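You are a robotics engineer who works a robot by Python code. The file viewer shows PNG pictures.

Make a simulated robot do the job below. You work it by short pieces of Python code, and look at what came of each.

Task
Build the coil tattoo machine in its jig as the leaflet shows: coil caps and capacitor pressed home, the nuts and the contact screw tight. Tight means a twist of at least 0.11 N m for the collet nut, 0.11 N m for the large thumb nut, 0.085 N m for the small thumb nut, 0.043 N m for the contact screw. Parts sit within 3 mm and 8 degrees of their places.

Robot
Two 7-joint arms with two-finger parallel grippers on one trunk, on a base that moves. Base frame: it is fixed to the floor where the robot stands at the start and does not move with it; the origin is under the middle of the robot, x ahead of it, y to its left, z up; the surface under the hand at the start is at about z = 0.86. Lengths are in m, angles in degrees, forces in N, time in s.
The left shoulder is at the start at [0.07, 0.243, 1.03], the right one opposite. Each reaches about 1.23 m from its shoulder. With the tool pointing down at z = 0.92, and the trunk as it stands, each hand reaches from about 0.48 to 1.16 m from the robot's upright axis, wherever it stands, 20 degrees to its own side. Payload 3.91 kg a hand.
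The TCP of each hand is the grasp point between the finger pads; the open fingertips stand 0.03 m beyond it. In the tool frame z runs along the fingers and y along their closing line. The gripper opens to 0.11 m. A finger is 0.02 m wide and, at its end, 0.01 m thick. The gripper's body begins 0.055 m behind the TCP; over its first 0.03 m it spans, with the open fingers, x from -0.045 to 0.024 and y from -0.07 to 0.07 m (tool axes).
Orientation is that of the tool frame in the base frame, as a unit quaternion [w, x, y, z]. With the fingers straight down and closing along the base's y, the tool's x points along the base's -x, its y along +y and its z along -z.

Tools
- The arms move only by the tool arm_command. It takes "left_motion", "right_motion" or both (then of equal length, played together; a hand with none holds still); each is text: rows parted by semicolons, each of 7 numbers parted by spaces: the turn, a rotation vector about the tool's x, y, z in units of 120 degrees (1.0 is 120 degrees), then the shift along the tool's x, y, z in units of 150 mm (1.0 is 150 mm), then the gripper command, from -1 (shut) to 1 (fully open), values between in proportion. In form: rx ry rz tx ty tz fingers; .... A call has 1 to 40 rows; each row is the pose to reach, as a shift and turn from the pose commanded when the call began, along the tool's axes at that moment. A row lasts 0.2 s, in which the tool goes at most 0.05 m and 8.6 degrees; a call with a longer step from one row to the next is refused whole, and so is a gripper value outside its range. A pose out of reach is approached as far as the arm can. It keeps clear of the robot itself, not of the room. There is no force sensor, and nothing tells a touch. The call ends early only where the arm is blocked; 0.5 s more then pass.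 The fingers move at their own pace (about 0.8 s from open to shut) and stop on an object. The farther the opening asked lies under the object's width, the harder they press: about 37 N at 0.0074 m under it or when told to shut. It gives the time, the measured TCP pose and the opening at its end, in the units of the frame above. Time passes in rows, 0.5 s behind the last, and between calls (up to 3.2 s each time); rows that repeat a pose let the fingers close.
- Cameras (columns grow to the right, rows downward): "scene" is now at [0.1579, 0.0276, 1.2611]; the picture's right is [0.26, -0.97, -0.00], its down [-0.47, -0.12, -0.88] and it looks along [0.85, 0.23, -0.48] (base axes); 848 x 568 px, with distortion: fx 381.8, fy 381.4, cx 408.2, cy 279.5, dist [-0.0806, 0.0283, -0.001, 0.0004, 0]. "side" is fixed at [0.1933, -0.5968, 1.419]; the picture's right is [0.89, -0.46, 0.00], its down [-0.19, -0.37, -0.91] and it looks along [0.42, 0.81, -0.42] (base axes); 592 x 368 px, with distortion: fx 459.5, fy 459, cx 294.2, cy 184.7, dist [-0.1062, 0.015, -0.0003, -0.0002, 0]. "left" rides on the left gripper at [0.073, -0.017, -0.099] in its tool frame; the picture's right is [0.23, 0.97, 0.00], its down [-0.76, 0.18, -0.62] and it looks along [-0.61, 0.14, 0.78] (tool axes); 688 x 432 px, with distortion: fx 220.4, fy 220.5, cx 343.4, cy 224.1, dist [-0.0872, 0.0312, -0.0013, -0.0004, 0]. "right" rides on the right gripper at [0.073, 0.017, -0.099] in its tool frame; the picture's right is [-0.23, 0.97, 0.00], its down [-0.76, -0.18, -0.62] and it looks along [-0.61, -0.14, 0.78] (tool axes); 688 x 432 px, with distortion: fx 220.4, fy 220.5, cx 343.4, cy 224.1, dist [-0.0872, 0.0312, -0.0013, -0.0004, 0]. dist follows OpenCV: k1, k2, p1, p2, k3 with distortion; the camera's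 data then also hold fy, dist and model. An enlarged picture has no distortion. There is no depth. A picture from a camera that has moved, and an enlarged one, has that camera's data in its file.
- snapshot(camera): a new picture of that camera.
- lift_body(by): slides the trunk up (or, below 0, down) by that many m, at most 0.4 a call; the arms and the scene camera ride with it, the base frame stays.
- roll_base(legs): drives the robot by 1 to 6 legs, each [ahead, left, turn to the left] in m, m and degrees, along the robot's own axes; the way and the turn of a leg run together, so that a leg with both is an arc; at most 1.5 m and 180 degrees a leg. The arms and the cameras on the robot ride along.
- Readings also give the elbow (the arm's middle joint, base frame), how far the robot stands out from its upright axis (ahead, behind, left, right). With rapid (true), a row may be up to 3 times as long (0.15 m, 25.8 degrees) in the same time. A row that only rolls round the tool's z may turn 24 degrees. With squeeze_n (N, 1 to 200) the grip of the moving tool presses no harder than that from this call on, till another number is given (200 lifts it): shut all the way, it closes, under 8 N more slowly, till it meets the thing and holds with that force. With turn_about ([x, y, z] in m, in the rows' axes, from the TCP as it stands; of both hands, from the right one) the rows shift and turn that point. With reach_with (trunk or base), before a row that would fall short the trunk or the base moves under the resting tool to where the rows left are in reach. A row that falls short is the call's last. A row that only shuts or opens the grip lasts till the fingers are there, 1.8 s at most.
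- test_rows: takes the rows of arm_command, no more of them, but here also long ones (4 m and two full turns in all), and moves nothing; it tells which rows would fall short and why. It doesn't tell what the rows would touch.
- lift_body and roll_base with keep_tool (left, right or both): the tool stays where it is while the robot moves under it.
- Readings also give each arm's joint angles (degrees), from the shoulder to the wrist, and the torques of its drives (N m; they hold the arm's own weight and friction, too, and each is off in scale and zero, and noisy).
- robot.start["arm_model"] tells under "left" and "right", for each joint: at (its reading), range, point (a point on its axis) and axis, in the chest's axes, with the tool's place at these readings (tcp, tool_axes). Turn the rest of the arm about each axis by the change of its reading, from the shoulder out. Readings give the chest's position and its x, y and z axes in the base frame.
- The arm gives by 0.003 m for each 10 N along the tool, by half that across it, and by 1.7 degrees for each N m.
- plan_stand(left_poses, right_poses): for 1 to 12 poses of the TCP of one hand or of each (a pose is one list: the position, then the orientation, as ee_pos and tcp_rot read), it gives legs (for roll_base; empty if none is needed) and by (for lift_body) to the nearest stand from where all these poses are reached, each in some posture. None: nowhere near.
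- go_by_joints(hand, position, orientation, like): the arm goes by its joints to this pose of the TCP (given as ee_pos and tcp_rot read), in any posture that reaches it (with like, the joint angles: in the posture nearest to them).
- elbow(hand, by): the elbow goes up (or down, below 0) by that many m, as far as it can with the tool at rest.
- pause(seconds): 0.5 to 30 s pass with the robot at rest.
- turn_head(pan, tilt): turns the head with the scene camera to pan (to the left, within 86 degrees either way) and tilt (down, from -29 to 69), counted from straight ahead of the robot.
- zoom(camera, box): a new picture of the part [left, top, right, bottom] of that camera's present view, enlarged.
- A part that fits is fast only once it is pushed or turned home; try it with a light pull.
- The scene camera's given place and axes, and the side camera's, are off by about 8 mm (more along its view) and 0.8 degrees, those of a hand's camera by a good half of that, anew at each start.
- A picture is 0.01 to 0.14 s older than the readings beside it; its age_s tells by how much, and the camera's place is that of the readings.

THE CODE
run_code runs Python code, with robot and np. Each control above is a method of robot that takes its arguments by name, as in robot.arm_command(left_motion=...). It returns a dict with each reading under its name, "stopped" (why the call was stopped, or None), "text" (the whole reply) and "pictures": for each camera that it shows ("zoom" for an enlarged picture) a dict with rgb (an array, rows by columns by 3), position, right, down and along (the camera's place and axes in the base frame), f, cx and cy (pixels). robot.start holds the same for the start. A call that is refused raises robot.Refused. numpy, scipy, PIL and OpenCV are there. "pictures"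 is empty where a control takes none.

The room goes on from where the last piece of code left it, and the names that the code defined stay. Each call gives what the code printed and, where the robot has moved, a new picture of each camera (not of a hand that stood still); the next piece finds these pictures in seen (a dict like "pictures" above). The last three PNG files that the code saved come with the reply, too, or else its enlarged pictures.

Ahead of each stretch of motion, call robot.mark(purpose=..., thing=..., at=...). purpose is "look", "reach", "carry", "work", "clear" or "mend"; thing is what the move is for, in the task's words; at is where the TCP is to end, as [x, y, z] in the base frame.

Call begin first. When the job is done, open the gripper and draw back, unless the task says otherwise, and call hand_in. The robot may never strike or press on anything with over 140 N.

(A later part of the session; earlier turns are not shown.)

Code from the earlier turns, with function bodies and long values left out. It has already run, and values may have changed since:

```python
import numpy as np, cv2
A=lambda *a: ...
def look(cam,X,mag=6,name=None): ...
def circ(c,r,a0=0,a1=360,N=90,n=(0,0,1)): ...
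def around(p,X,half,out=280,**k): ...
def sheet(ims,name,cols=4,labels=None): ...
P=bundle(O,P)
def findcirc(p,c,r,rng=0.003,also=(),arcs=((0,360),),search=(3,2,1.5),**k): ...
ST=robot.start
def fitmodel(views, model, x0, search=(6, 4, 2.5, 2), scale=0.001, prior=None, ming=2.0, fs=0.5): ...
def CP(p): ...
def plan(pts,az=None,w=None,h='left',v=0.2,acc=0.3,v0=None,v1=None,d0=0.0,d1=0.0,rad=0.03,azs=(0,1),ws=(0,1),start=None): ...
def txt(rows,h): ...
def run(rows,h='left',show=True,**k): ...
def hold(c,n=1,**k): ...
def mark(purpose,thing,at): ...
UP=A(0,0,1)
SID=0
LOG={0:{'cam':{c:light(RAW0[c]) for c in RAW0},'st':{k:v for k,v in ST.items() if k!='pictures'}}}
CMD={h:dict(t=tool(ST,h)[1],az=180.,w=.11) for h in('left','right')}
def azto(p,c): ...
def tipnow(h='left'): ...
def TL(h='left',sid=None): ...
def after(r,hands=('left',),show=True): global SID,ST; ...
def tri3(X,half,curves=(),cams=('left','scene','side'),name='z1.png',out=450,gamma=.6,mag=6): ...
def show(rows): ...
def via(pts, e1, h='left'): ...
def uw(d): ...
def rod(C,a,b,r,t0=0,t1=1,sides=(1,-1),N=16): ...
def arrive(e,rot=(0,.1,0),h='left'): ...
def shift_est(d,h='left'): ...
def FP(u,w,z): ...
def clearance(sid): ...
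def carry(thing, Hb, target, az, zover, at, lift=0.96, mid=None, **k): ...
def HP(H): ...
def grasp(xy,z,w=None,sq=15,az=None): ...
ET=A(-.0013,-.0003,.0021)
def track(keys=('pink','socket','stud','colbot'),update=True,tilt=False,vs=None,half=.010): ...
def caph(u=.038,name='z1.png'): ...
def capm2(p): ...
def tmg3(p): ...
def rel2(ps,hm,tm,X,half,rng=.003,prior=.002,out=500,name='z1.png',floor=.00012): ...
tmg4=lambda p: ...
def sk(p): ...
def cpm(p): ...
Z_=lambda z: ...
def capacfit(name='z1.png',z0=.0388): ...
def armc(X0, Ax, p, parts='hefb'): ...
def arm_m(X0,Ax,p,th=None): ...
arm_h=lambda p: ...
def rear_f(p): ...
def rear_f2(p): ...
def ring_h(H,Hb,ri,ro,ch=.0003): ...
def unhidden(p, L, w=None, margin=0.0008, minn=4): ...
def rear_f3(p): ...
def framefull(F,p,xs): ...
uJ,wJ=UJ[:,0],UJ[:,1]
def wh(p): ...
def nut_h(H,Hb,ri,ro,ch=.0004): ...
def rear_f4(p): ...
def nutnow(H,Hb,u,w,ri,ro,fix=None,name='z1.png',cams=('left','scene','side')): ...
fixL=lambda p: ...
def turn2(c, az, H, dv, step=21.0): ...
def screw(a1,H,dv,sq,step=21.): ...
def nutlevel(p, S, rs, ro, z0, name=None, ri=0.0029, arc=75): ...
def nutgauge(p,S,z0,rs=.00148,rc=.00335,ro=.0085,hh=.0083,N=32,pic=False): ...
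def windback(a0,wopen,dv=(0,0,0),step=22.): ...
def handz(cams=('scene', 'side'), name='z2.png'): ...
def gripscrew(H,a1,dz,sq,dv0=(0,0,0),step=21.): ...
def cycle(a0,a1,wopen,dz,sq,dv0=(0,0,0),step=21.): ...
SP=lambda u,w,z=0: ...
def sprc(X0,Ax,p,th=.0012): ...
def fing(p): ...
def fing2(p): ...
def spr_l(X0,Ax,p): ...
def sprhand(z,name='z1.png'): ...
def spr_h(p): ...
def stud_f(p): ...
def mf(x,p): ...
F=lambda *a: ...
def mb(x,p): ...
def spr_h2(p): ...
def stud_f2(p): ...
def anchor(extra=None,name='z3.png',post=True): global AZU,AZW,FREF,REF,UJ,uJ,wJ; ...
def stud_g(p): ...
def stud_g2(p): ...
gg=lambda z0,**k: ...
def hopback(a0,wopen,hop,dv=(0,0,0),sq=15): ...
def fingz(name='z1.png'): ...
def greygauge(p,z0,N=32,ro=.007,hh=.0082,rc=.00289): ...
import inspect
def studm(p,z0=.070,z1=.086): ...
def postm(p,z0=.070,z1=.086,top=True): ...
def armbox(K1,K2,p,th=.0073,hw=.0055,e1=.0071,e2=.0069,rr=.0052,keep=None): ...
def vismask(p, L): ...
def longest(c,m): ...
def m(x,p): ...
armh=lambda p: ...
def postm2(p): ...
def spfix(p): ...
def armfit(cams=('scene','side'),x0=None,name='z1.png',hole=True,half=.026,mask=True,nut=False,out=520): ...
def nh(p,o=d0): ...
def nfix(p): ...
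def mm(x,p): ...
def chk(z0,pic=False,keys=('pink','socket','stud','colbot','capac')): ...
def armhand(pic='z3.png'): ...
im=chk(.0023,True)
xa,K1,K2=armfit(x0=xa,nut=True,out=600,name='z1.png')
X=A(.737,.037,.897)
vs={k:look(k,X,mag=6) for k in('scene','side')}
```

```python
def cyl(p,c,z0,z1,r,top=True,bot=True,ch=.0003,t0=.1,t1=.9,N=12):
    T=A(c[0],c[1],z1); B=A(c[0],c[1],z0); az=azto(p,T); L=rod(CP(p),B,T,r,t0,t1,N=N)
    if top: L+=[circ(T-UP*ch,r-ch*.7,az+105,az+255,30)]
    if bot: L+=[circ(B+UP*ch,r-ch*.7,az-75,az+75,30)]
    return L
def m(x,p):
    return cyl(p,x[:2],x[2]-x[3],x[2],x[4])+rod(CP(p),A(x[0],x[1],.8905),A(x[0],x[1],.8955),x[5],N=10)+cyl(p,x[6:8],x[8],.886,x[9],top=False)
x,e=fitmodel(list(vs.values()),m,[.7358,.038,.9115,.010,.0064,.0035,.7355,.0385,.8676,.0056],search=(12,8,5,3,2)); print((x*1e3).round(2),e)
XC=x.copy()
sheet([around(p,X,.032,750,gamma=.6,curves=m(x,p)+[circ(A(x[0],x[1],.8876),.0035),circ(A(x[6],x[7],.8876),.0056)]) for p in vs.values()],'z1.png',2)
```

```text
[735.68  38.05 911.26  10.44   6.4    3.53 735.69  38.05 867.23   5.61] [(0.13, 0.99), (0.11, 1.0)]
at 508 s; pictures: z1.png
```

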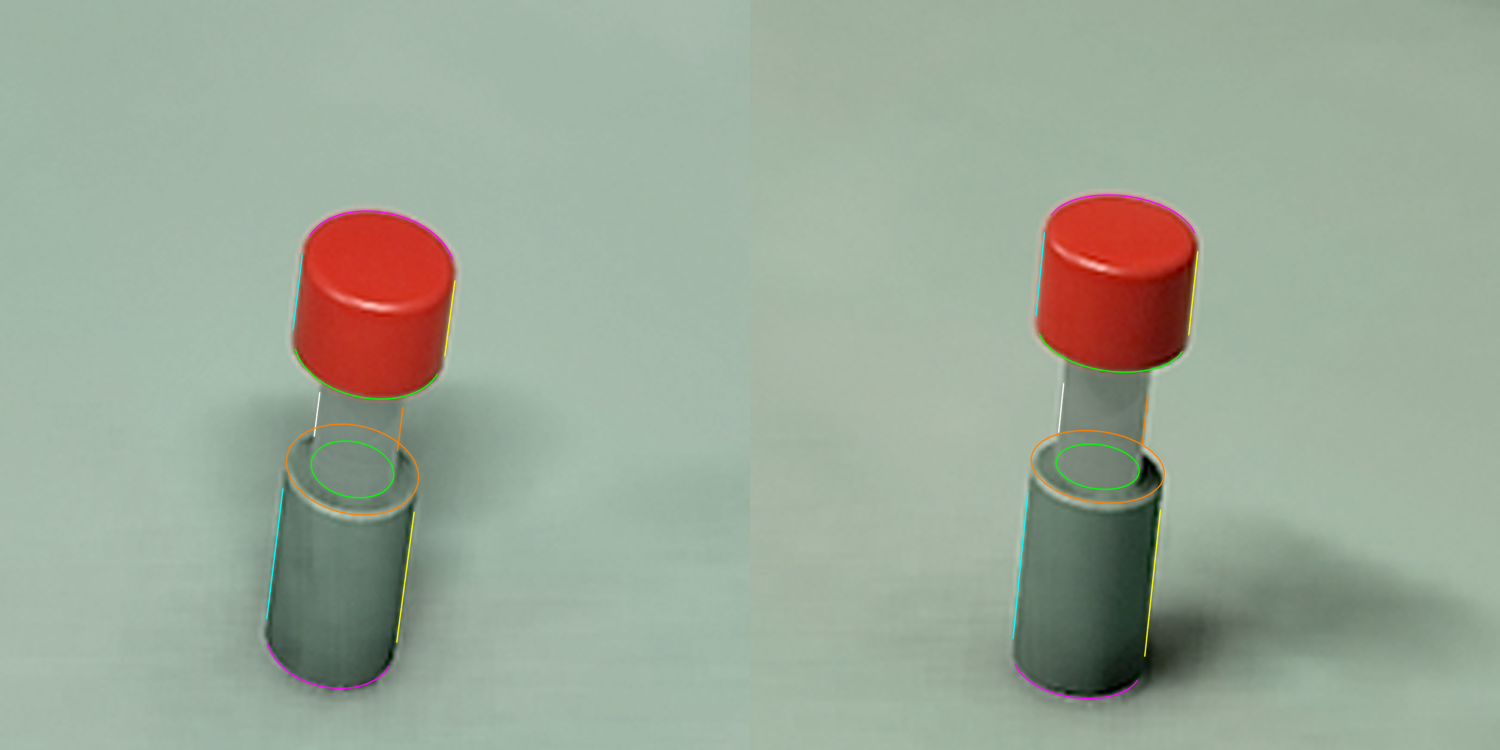

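```python
P['cscrew']=A(XC[0],XC[1],XC[2])
c=CMD['left']; t1=c['t']+UP*.03
mark('clear','large thumb nut',t1)
rows=hold(c,1,w=.025); rows+=plan([t1],start=rows[-1],az=100,azs=(.45,1),v=.08,acc=.2); show(rows); run(rows,squeeze_n=15)
print(ST['left_elbow'])
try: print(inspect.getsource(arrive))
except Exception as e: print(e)
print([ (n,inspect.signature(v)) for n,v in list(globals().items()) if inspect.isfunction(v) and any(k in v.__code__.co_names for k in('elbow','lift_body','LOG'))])
```

```text
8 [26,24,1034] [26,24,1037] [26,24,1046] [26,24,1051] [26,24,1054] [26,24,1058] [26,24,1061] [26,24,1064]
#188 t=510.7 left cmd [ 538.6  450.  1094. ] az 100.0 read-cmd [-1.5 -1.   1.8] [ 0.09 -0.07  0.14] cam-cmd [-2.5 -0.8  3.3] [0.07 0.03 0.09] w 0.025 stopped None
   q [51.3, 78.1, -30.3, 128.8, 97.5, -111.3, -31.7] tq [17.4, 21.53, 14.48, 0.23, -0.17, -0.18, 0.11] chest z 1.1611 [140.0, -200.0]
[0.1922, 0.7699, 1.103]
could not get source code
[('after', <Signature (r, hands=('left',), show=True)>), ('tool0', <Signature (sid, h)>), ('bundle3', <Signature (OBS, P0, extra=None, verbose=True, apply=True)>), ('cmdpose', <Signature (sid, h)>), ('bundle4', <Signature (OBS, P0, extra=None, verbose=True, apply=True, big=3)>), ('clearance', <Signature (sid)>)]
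at 511 s; pictures: scene, left, side
```

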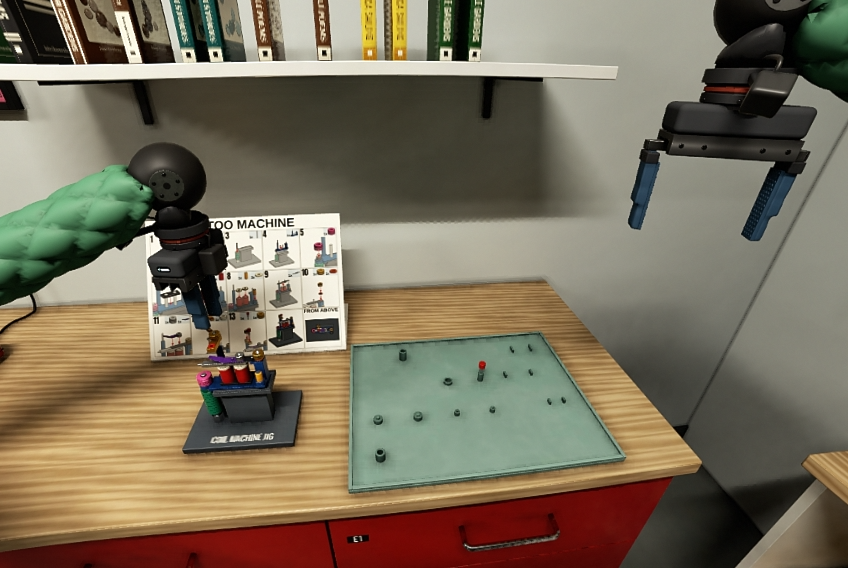

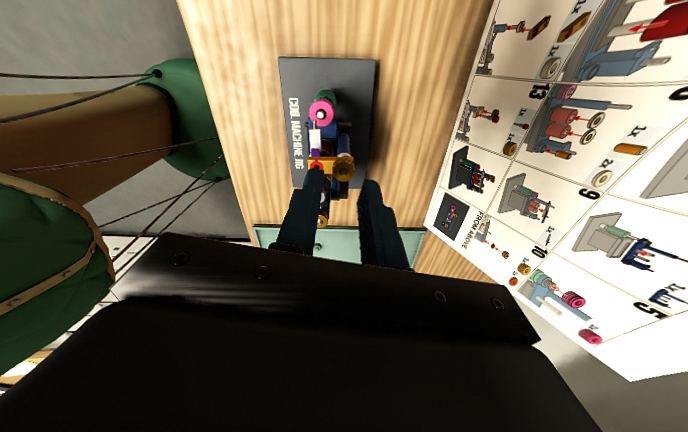

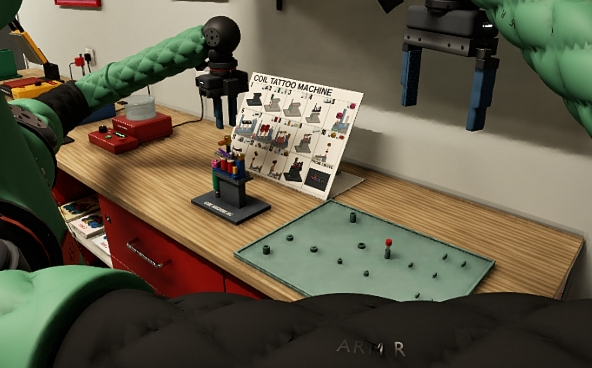

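```python
mark('reach','contact screw',A(*P['cscrew'][:2],P['cscrew'][2]-.0075+.03))
r=robot.elbow(hand='left',by=.12); after(r); print(r['text'][:200]); print(ST['left_elbow'])
for s in(156,157,161,162,166,167,170): print(s,LOG[s]['st']['left_elbow'],LOG[s]['st']['left_joint angles'])
```

```text
#189 t=514.9 left cmd [ 538.6  450.  1094. ] az 100.0 read-cmd [-1.5 -1.1  1.5] [ 0.    0.   -0.02] cam-cmd [-2.6 -0.9  3. ] [0.04 0.02 0.01] w 0.025 stopped None
   q [128.9, 82.9, -114.2, 128.8, 102.2, -98.2, -34.1] tq [15.09, -21.04, 15.76, -1.38, -0.03, -0.17, 0.24] chest z 1.1593 None
time_s: 514.9
left_ee_pos: [0.5371, 0.4489, 1.0955]
left_tcp_rot: [0.0, 0.643, 0.766, 0.0]
left_grip_width: 0.025
left_joint angles: [128.9, 82.9, -114.2, 128.8, 102.2, -98.2, -34.1]
left_joint torque
[0.1609, 0.7752, 1.2115]
156 [0.1542, 0.7772, 1.2175] [135.5, 82.6, -123.2, 129.0, 101.3, -95.9, 100.2]
157 [0.1559, 0.7735, 1.2075] [132.8, 83.1, -123.8, 129.7, 98.9, -93.8, 100.2]
161 [0.1553, 0.7736, 1.2055] [129.3, 83.2, -116.3, 129.7, 101.4, -96.9, 68.3]
162 [0.1531, 0.7766, 1.2007] [127.2, 83.9, -116.8, 130.2, 99.3, -95.3, 68.0]
166 [0.1564, 0.7743, 1.2145] [136.7, 82.5, -124.0, 129.1, 101.8, -96.1, 152.5]
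167 [0.1591, 0.7742, 1.214] [135.3, 82.2, -124.3, 128.9, 100.9, -94.9, 152.4]
170 [0.1548, 0.7756, 1.2103] [134.0, 82.8, -122.9, 129.2, 100.5, -95.2, 5.7]
at 515 s; pictures: scene, side
```

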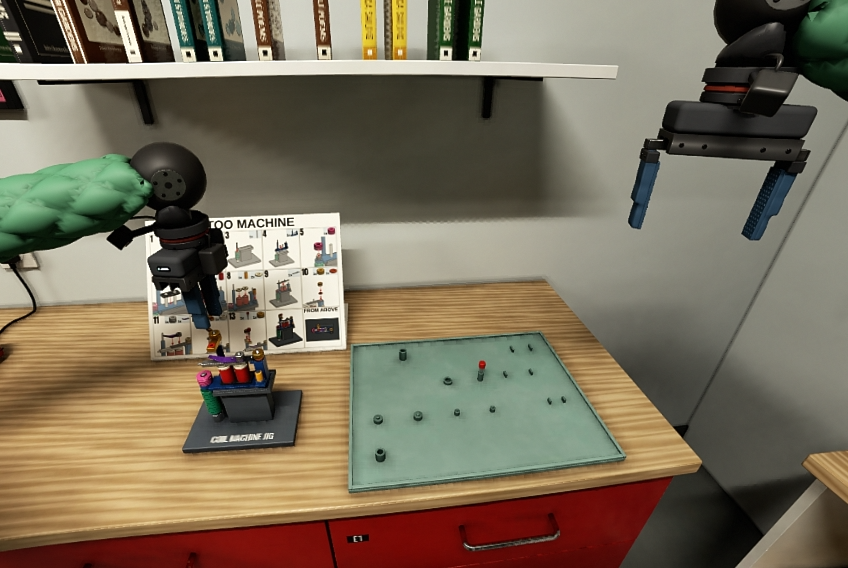

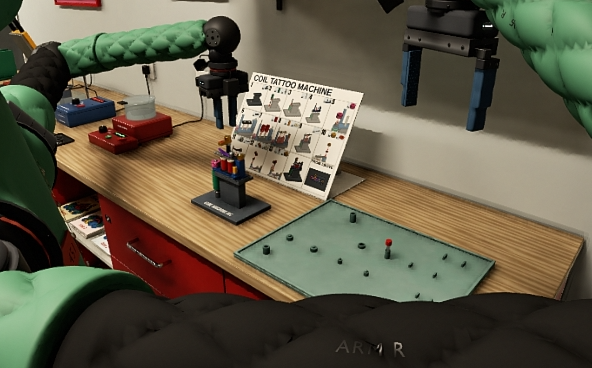

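```python
x=track(('pink','socket','stud','colbot','capac'),update=True); ST_=FP(.026,.022,.0905)
xa,K1,K2=armfit(x0=xa,nut=True,out=600,name='z1.png'); KH=K2.copy()
a=tipnow(); b=P['cscrew']+UP*.001
pts=[FP(.13,.02,.110),A(b[0],b[1],b[2]+.075),b]
rows=plan(via(pts,ET),az=205,w=.025,v1=.06,d1=.02,rad=[.05,.04],azs=(.05,.86)); show(rows)
t=robot.test_rows(left_motion=txt(rows,'left'))['text']; assert 'every row' in t,t
run(rows); arrive(ET,(0,.1,0)); print('clear',clearance(SID))
ps=tri3(P['cscrew']-UP*.01,.026,curves=lambda p: cyl(p,XC[:2],XC[2]-XC[3],XC[2],XC[4]),name='z2.png',out=520)
```

```text
frame moved (u,w,z) [-0.91 -0.63 -0.02] turn (yaw,pitch,roll) [-0.47] n 6 rms 0.02
  from ref [-0.49 -0.15  0.  ] 0.17
arm K1 [0.72 0.98 0.61] K2 [1.15 0.98 0.46] yaw(ccw) 1.11 dip 0.39 [(0.17, 1.0), (0.18, 1.0)]
21 [32,23,1064] [49,23,1063] [76,23,1063] [113,23,1061] [146,25,1056] [175,27,1051] [201,29,1046] [226,32,1041] [251,35,1036] [275,38,1030] [299,40,1025] [324,43,1019] [351,46,1014] [379,49,1008] [412,53,1000] [448,57,988] [475,60,966] [482,61,942] [482,61,927] [482,61,916] [482,61,910]
#190 t=520.2 left cmd [737.   38.3 940.2] az 205.0 read-cmd [ 0.5 -2.1  0.1] [0.2  0.16 0.07] cam-cmd [-0.4 -1.7  0.9] [ 0.17  0.16 -0.09] w 0.025 stopped None
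   q [114.1, 26.1, -122.7, 105.7, 106.4, -64.5, 94.7] tq [41.6, -1.36, 15.9, -3.03, -0.07, -0.13, 0.14] chest z 1.1573 [260.0, -90.0]
clear (array([0.5339, 0.4513, 1.3422]), np.float64(0.27186882952747043), np.float64(0.2611225284532061))
at 520 s; pictures: scene, left, side, z1.png, z2.png
```

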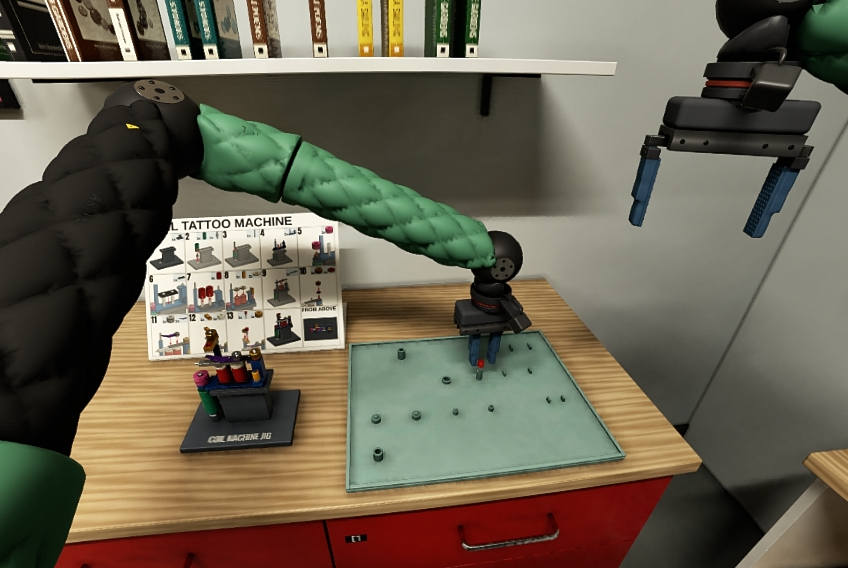

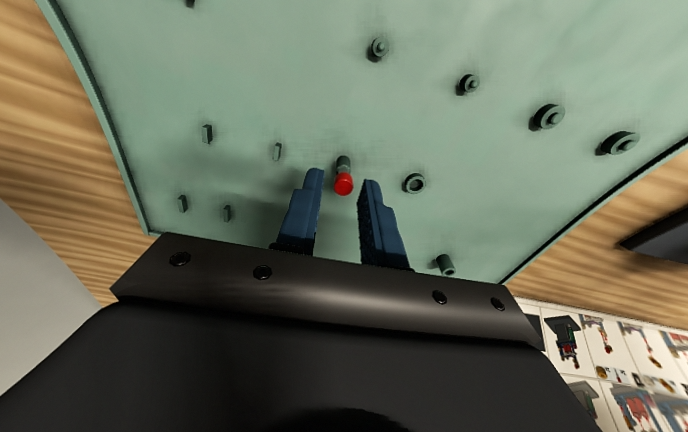

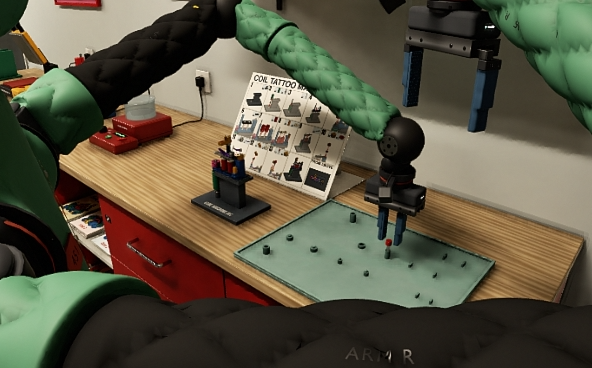

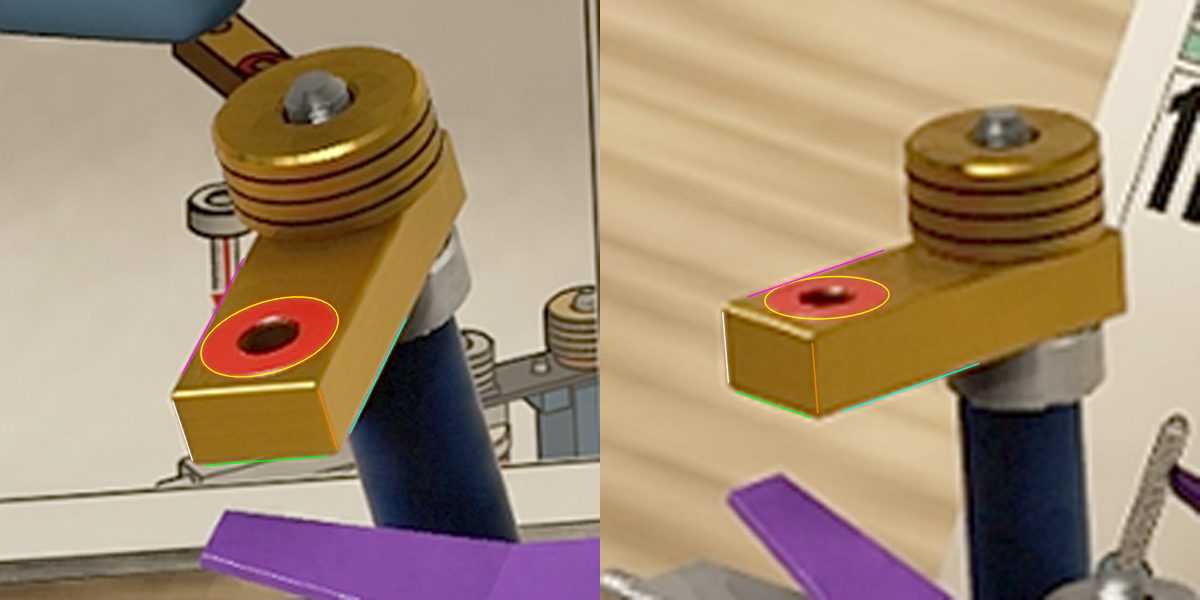

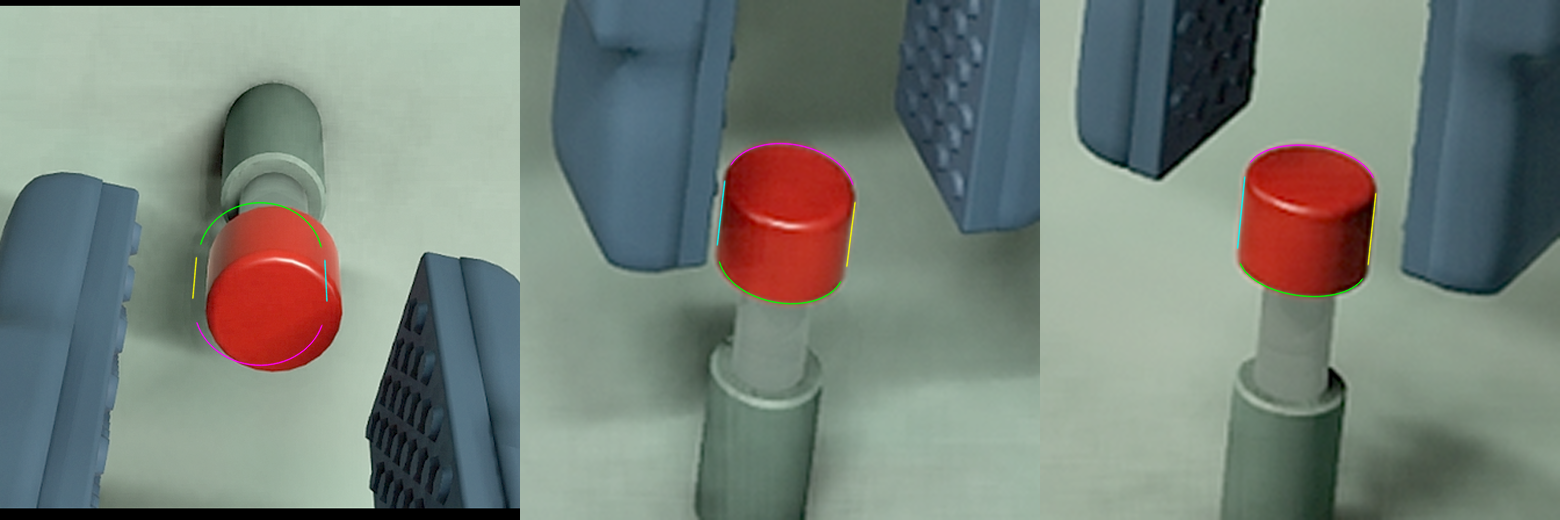

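```python
p=look('left',P['cscrew']-UP*.012,4.5)
def m(x,p):
    c=XC[:2]-x[:2]; dz=-x[2]
    return cyl(p,c,XC[2]-XC[3]+dz,XC[2]+dz,XC[4]+x[3])+cyl(p,c,.8674+dz,.8865+dz,XC[9],top=False,t1=.8)
x,e=fitmodel([p],m,[.0008,-.0012,0,0],search=(12,8,5,3,2),prior=[.003,.003,.001,.0002]); print((x*1e3).round(2),e)
sheet([around(p,P['cscrew']-UP*.012,.022,700,gamma=.6,curves=m(x,p))],'z1.png',1)
print('tip-head',((tipnow()+x[:3]-P['cscrew'])*1e3).round(2))
```

```text
[ 1.19 -0.63 -1.96  0.07] [(0.24, 1.0)]
tip-head [ 1.19 -0.63 -0.96]
at 520 s; pictures: z1.png
```

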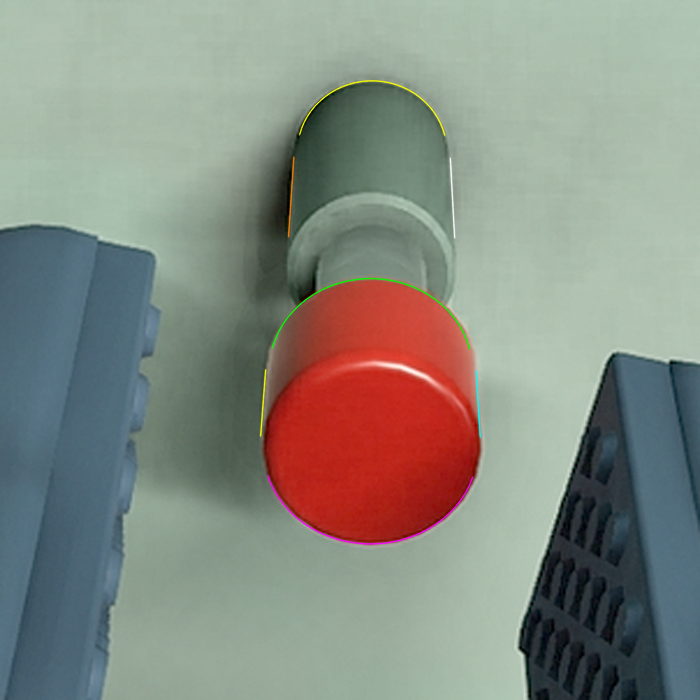

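```python
shift_est(x[:3]*A(.85,.85,1))
grasp(P['cscrew'][:2],P['cscrew'][2]-.0088,sq=15)
p=look('left',P['cscrew']-UP*.012,4.5); R_,t_=TL()
def m(x,p):
    c=XC[:2]-x[:2]; dz=-x[2]; h=c+x[3:5]; T=A(h[0],h[1],XC[2]+dz); az=azto(p,T)
    return [circ(T-UP*.0003,.00625,az+125,az+235,30),circ(T-UP*(XC[3]-.0003),.00625,az-55,az+55,30)]+cyl(p,c,.8674+dz,.8865+dz,XC[9],top=False,t1=.8)
x,e=fitmodel([p],m,[0,0,0,0,0],search=(12,8,5,3,2),prior=[.002,.002,.0006,.0004,.0004]); print((x*1e3).round(2),e)
HT=(A(*(XC[:2]-x[:2]+x[3:5]),XC[2]-x[2])-t_)@R_; print('head top in hand',(HT*1e3).round(2))
sheet([around(p,P['cscrew']-UP*.012,.022,600,gamma=.6,curves=m(x,p))],'z1.png',1)
ps=tri3(P['cscrew']-UP*.012,.026,curves=lambda p: cyl(p,XC[:2],XC[2]-XC[3],XC[2],XC[4])+rod(CP(p),A(*XC[:2],.887),A(*XC[:2],.899),.0035),cams=('scene','side'),name='z2.png',out=600)
```

```text
#191 t=522.3 left cmd [736.   38.9 932.3] az 205.0 read-cmd [-1.9 -1.6 -0.6] [ 0.    0.   -0.04] cam-cmd [-0.9 -1.9 -1.1] [ 0.01  0.03 -0.13] w 0.0118 stopped None
   q [113.6, 26.3, -123.0, 106.2, 105.4, -63.9, 95.3] tq [40.2, -1.61, 16.06, -2.65, 0.01, 0.17, 0.23] chest z 1.1573 [260.0, -90.0]
[-1.29  0.51 -0.19 -0.54  0.72] [(0.17, 0.96)]
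head top in hand [-0.75 -0.12 21.01]
at 522 s; pictures: scene, left, side, z1.png, z2.png
```

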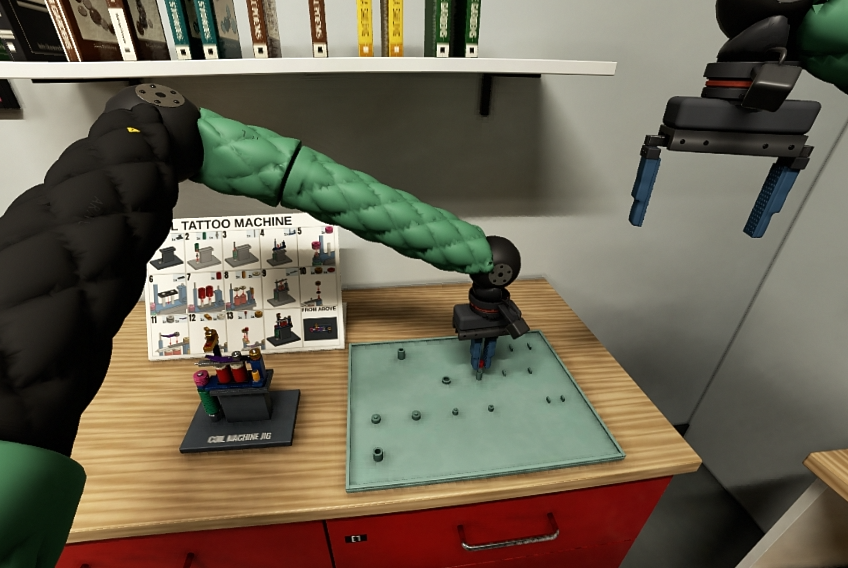

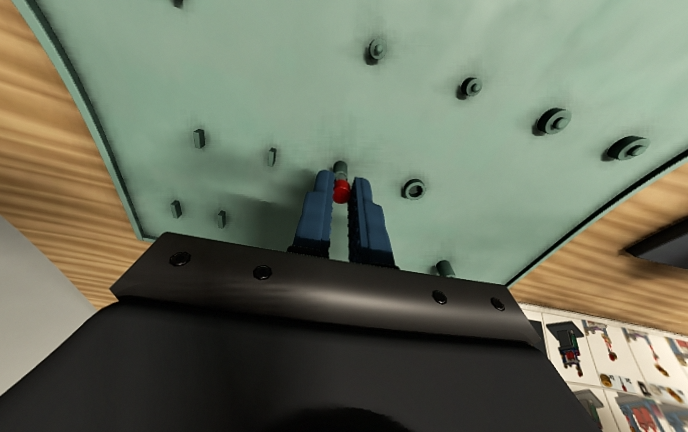

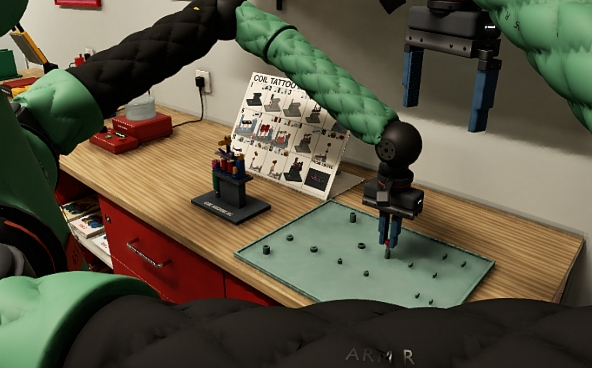

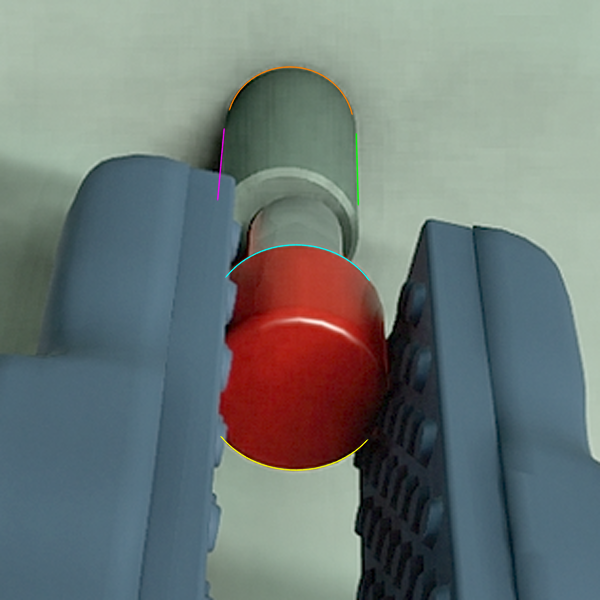

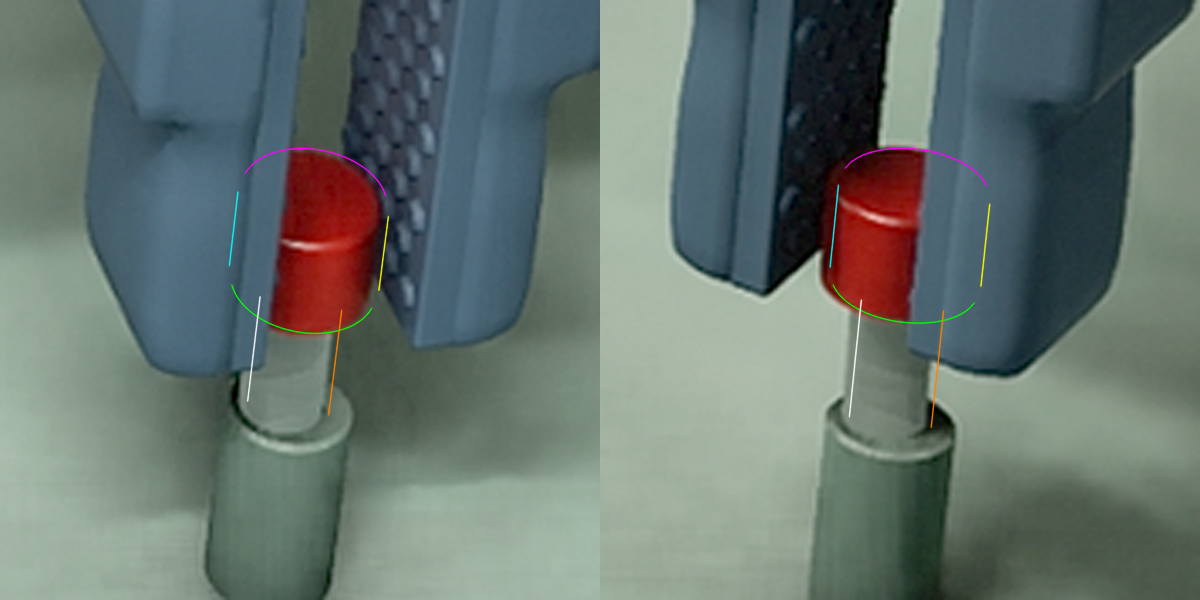

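```python
xa,K1,K2=armfit(x0=xa,nut=True,out=600,name='z1.png',mask=False); print(uw(K2-KH)); KH=K2.copy()
shift_est(x[:3]); HTb=HT+A(0,0,.0437)
carry('contact screw',HTb,KH+UP*.0045,287,.096,KH-UP*.0194,lift=.985)
def screwm(p,o=(0,0,0),Lp=.0194,rp=.0019):
    T=HP(HT)+A(o); Cb=T-UP*.0243
    return rod(CP(p),Cb+UP*.001,Cb+UP*.010,.0035,N=10)+rod(CP(p),Cb-UP*(Lp-.003),Cb-UP*.003,rp,N=14)+[circ(Cb-UP*Lp,rp*.6,N=12)]
ps=tri3(KH+UP*.014,.028,curves=lambda p: screwm(p)+[circ(KH,.0053),circ(KH,.0024)],name='z2.png',out=520)
```

```text
arm K1 [0.58 1.08 0.27] K2 [1.17 1.09 0.52] yaw(ccw) 1.55 dip -0.63 [(0.17, 1.0), (0.16, 1.0)]
[0.02 0.11 0.06]
21 [481,60,908] [481,60,918] [481,60,937] [475,59,965] [448,54,990] [414,49,1004] [383,43,1014] [354,39,1022] [327,34,1030] [300,30,1038] [273,25,1046] [245,20,1054] [213,15,1063] [178,9,1073] [141,5,1081] [103,2,1084] [72,2,1084] [52,2,1083] [40,2,1081] [31,2,1075] [28,2,1071]
#192 t=527.6 left cmd [ 519.3  440.6 1100.6] az 287.0 read-cmd [-0.8 -0.6  0.6] [ 0.    0.   -0.33] cam-cmd [-1.5  0.3  1.1] [ 0.11  0.07 -0.33] w 0.0118 stopped None
   q [139.8, 83.1, -124.3, 131.1, 103.8, -97.7, 154.1] tq [14.21, -25.87, 15.38, -1.65, -0.1, -0.02, 0.23] chest z 1.158 [320.0, -20.0]
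at 528 s; pictures: scene, left, side, z1.png, z2.png
```

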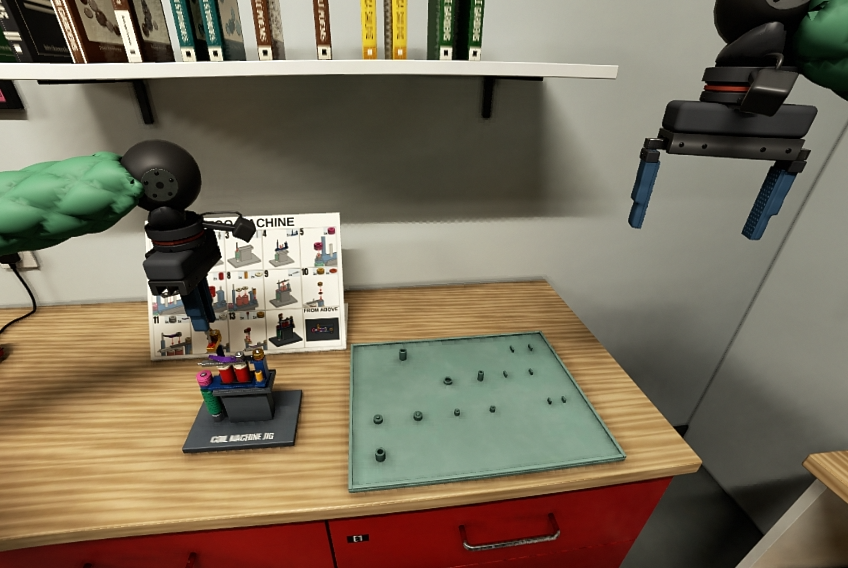

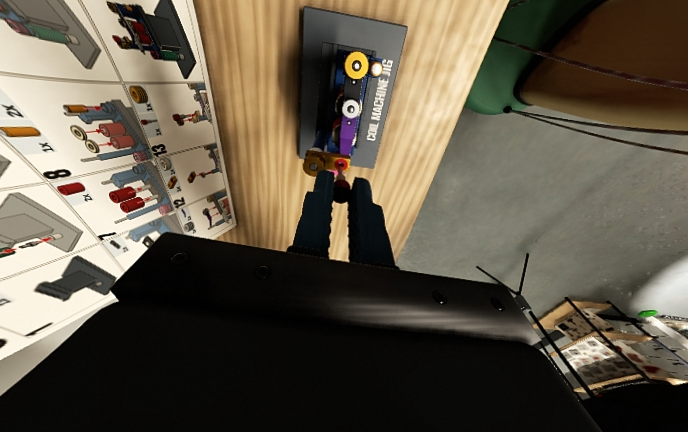

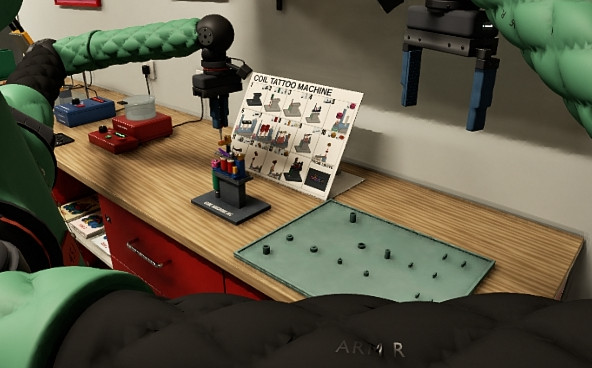

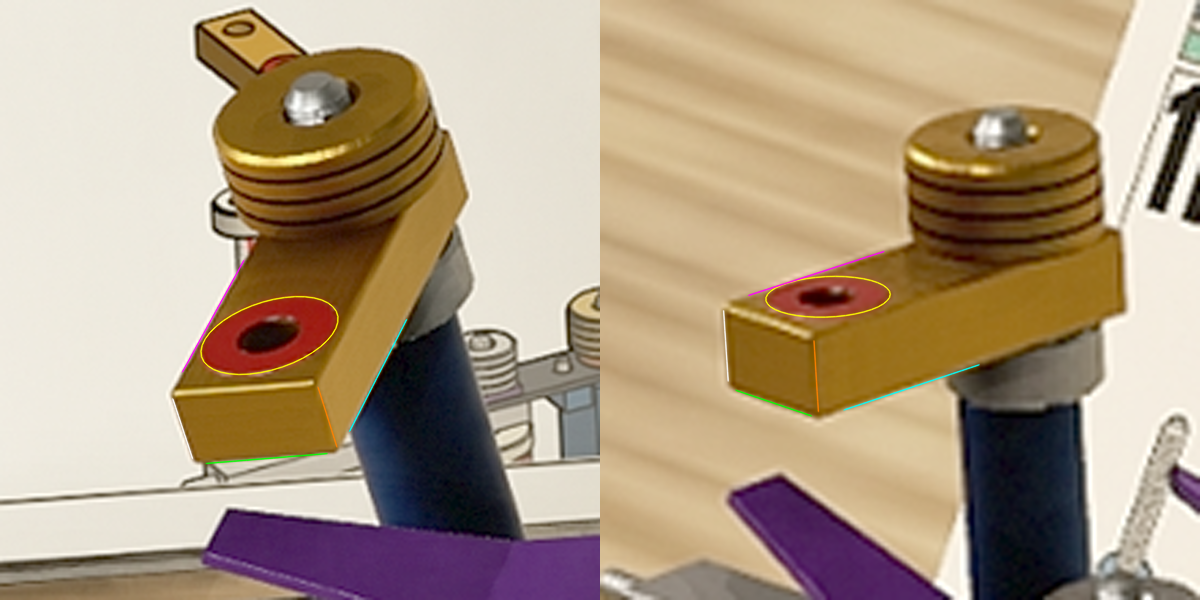

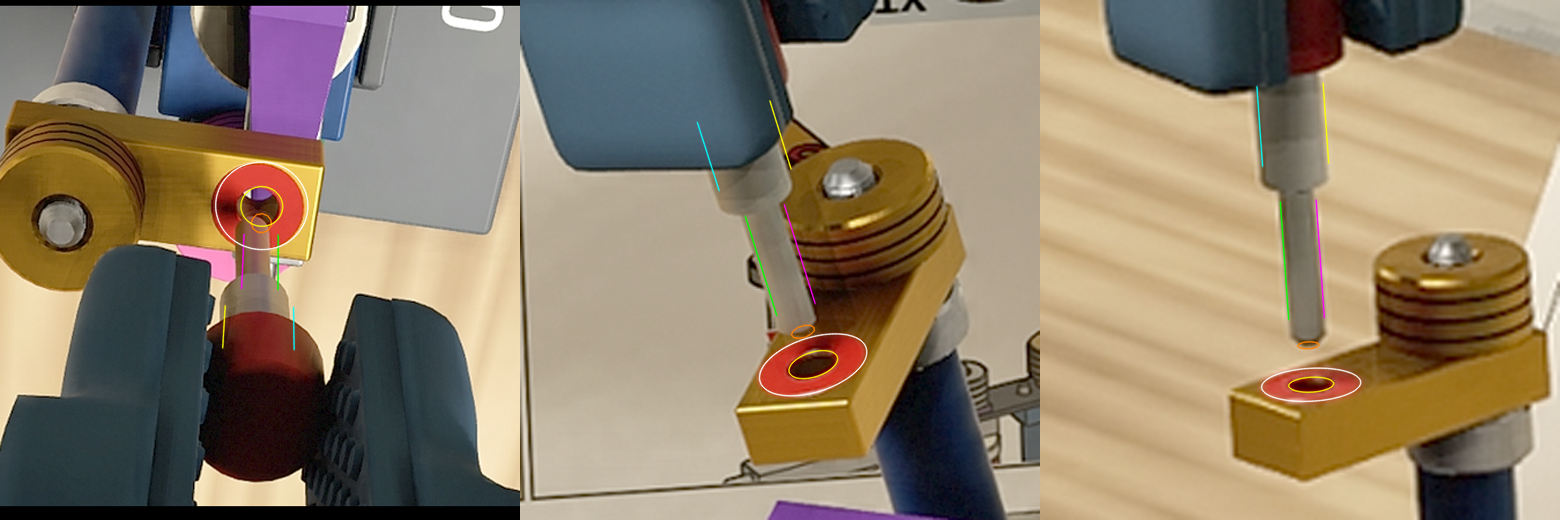

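```python
vs={k:look(k,KH+UP*.012,mag=6 if k!='left' else 5) for k in('left','scene','side')}
T0=HP(HT)-UP*.043
def sm_(x,p,pin=(.0012,.015)):
    o=A(x[10:13]) if p['cam']=='left' else A(0,0,0)
    tip=T0+A(x[:3])+o; ax=A(x[3]*np.radians(1e3),x[4]*np.radians(1e3),1); ax/=np.linalg.norm(ax); K=KH+A(x[7:10])+o; az=azto(p,tip); rp,Lp=x[5],x[6]; Cb=tip+ax*Lp
    L=[circ(K,.0053,az+(-180 if p['cam']!='left' else -130),az+(180 if p['cam']!='left' else 130),N=40)]
    if p['cam']=='left':
        L+=rod(CP(p),tip+ax*.002,tip+ax*.011,rp,N=14)+[circ(Cb+ax*.0002,.0034,az-70,az+70,20,n=(0,0,1))]+rod(CP(p),Cb+ax*.0008,Cb+ax*.005,.0035,N=8)
    else:
        L+=rod(CP(p),tip+ax*pin[0],tip+ax*pin[1],rp,N=16)+[circ(tip+ax*.0002,rp-.0002,az-60,az+60,12)]
        L+=[circ(Cb+ax*.0002,.0034,az-85,az-45,6),circ(Cb+ax*.0002,.0034,az+45,az+85,6)]+rod(CP(p),Cb+ax*.0008,Cb+ax*(.009 if p['cam']=='side' else .004),.0035,N=10)
    return L
x0=[-.0002,0,0,0,0,.0019,.0187,0,0,0,.0004,0,0]
x,e=fitmodel(list(vs.values()),sm_,x0,search=(10,6,4,2.5,2),prior=[.002]*3+[.002,.002,.0003,.001]+[.0005]*3+[.002]*3); print((x*1e3).round(2),e)
print('tip - hole',uw(T0+x[:3]-KH-x[7:10]),'lean (u,w) deg',uw(A(x[3],x[4],0))[:2])
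sheet([around(p,KH+UP*.012,.02,520,gamma=.6,curves=sm_(x,p)) for p in vs.values()],'z1.png',3)
```

```text
[ 0.14  0.58 -0.07 -1.25 -1.15  1.88 17.7  -0.17 -0.04  0.13  0.93 -0.36  1.94] [(0.13, 1.0), (0.2, 1.0), (0.17, 1.0)]
tip - hole [-0.47  0.51  4.99] lean (u,w) deg [ 0.62 -1.57]
at 528 s; pictures: z1.png
```

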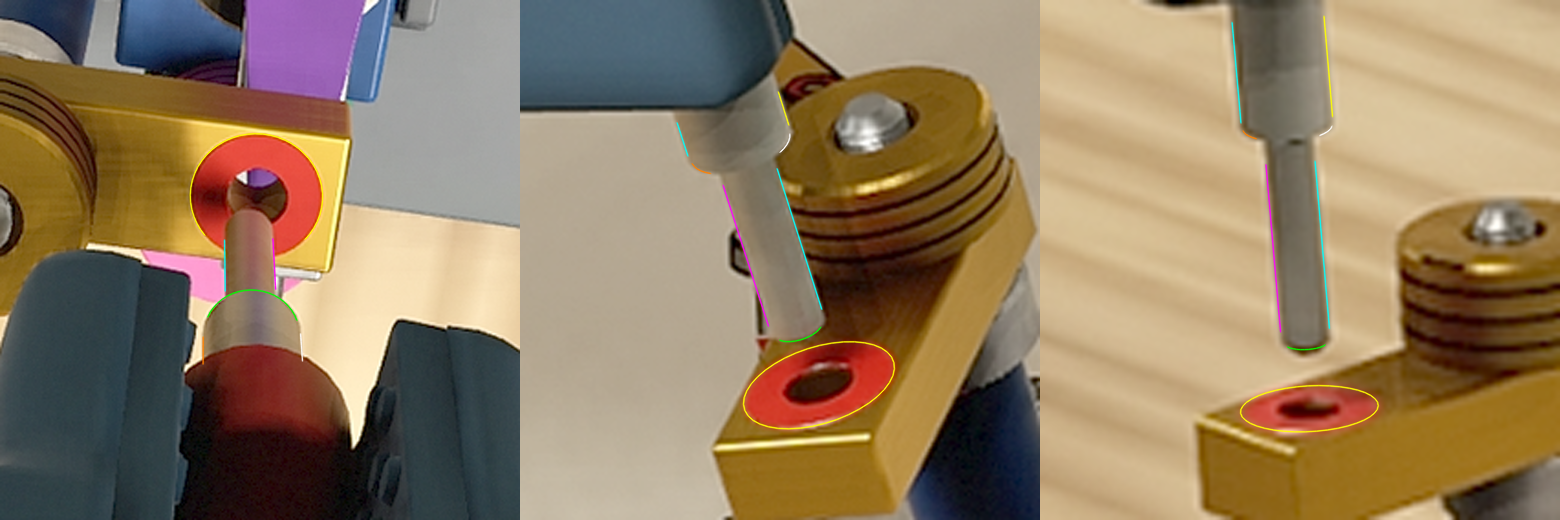

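```python
XS0=x.copy(); KH=KH+A(x[7],x[8],0)*.5; tipw=T0+x[:3]; c=CMD['left']; off_tip=tipw-c['t']
dv=-uJ*(-.00047)*.7-wJ*.00051*.7-UP*.0036
rows=plan([c['t']+dv],v=.012,acc=.05); rows+=hold(rows[-1],1); run(rows,squeeze_n=15)
def pinfit(x0,pin=(.0012,.015),name='z1.png',tipvis=True):
    global T0
    T0=CMD['left']['t']+off_tip
    vs={k:look(k,KH+UP*.010,mag=6 if k!='left' else 5) for k in('left','scene','side')}
    x0=A(x0); x0[:3]=0; x0[7:10]=0
    R_,t_=TL(); x0[10:13]=0
    pl=vs['left']; c2,r2,e2,_=findcirc(pl,KH,.0053,.003); x0[10:13]=c2-KH
    x,e=fitmodel(list(vs.values()),lambda x,p: sm_(x,p,pin),list(x0),search=(10,6,4,2.5,2),prior=[.002]*3+[.001,.001,.0001,.0003]+[.0005]*3+[.002]*3); print((x*1e3).round(2),e)
    d=T0+x[:3]-KH-x[7:10]; print('tip - hole',uw(d),'lean (u,w) deg',uw(A(x[3],x[4],0))[:2])
    sheet([around(p,KH+UP*.008,.018,520,gamma=.6,curves=sm_(x,p,pin)) for p in vs.values()],name,3); return x,d
x,d=pinfit(XS0)
```

```text
#193 t=528.5 left cmd [ 519.1  440.2 1097. ] az 287.0 read-cmd [ 0.2 -1.5  2.7] [ 0.    0.   -0.33] cam-cmd [-0.1 -2.6  2.8] [ 0.11  0.12 -0.26] w 0.0118 stopped None
   q [139.5, 83.0, -124.3, 131.1, 103.5, -97.4, 154.1] tq [14.37, -25.43, 15.21, -1.37, -0.07, -0.03, 0.17] chest z 1.158 [320.0, -20.0]
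[ 1.22  0.14 -2.59 -1.19 -1.17  1.88 21.39 -0.1  -0.12  0.17 -0.27 -0.35  0.67] [(0.13, 1.0), (0.24, 1.0), (0.2, 1.0)]
tip - hole [ 0.08  1.39 -1.23] lean (u,w) deg [ 0.66 -1.53]
at 529 s; pictures: scene, side, z1.png
```

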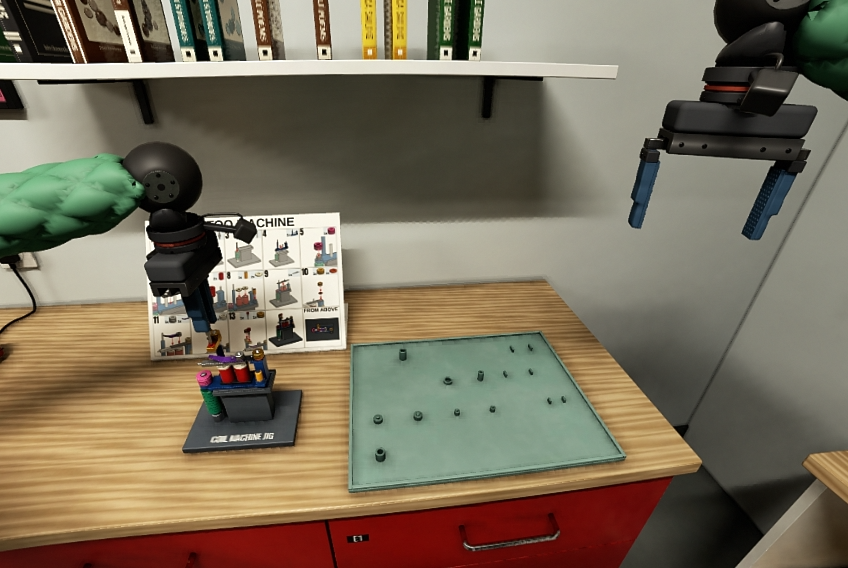

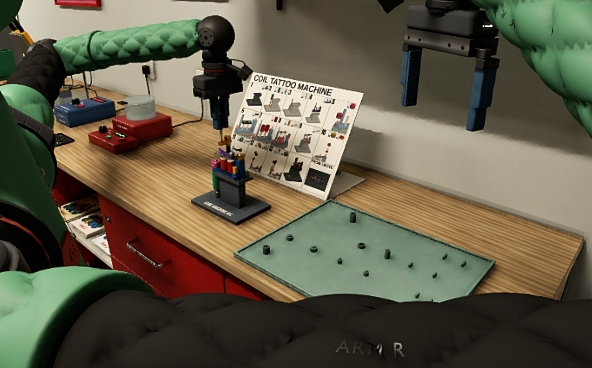

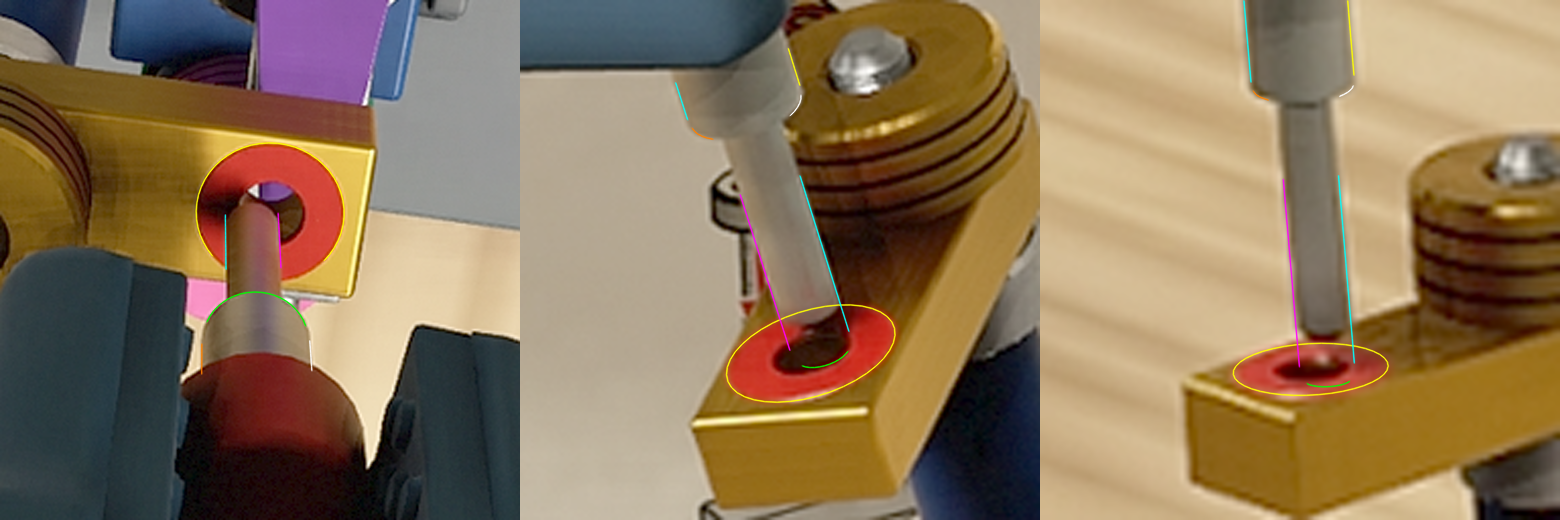

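```python
def pinfit(x0,pin=(.0012,.015),name='z1.png',o0=(0,0,0)):
    global T0
    T0=CMD['left']['t']+off_tip+A(o0)
    vs={k:look(k,KH+UP*.010,mag=6 if k!='left' else 5) for k in('left','scene','side')}
    x0=A(x0); x0[:3]=0; x0[7:10]=0
    pl=vs['left']; c2,r2,e2,_=findcirc(pl,KH,.0053,.003); x0[10:13]=c2-KH
    def mod(x,p):
        x=A(x); x[5]=.00188; x[6]=.0177; return sm_(x,p,pin)
    x,e=fitmodel(list(vs.values()),mod,list(x0),search=(12,8,5,3,2),prior=[.002]*3+[.001,.001,.0001,.0003]+[.0005]*3+[.002]*3); print((x*1e3).round(2),e)
    d=T0+x[:3]-KH-x[7:10]; print('tip - hole',uw(d),'lean (u,w) deg',uw(A(x[3],x[4],0))[:2])
    sheet([around(p,KH+UP*.008,.018,520,gamma=.6,curves=mod(x,p)) for p in vs.values()],name,3); return x,d
x,d=pinfit(XS0,o0=(.0011,.0001,.001),name='z2.png'); off_tip=T0+x[:3]-CMD['left']['t']
c=CMD['left']; dv=-A(d[0],d[1],0)*.75-UP*(d[2]-.0011); print(uw(dv))
rows=plan([c['t']+dv],v=.01,acc=.05); rows+=hold(rows[-1],1); run(rows,squeeze_n=15)
x,d=pinfit(XS0); off_tip=T0+x[:3]-CMD['left']['t']
```

```text
[ 0.09  0.02  0.08 -1.25 -1.08  1.88 17.7  -0.11  0.03 -0.02 -0.27 -0.5   0.85] [(0.12, 1.0), (0.23, 1.0), (0.15, 1.0)]
tip - hole [0.24 1.31 2.63] lean (u,w) deg [ 0.56 -1.55]
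[-0.18 -0.98 -1.53]
#194 t=529.2 left cmd [ 518.1  440.  1095.5] az 287.0 read-cmd [ 1.  -1.8  2. ] [ 0.    0.   -0.33] cam-cmd [ 0.1 -0.9  2.5] [ 0.11  0.   -0.32] w 0.0118 stopped None
   q [139.4, 83.1, -124.4, 131.3, 103.4, -97.4, 154.2] tq [13.92, -25.15, 15.16, -1.87, -0.04, -0.08, 0.19] chest z 1.158 [320.0, -20.0]
[-0.08 -0.85 -1.27 -0.08  0.32  1.88 17.7  -0.86 -0.18 -0.12  3.65 -7.68 19.91] [(0.74, 0.91), (0.46, 0.97), (0.36, 1.0)]
tip - hole [ 0.88  0.72 -0.07] lean (u,w) deg [-0.33  0.04]
at 529 s; pictures: scene, side, z2.png, z1.png
```

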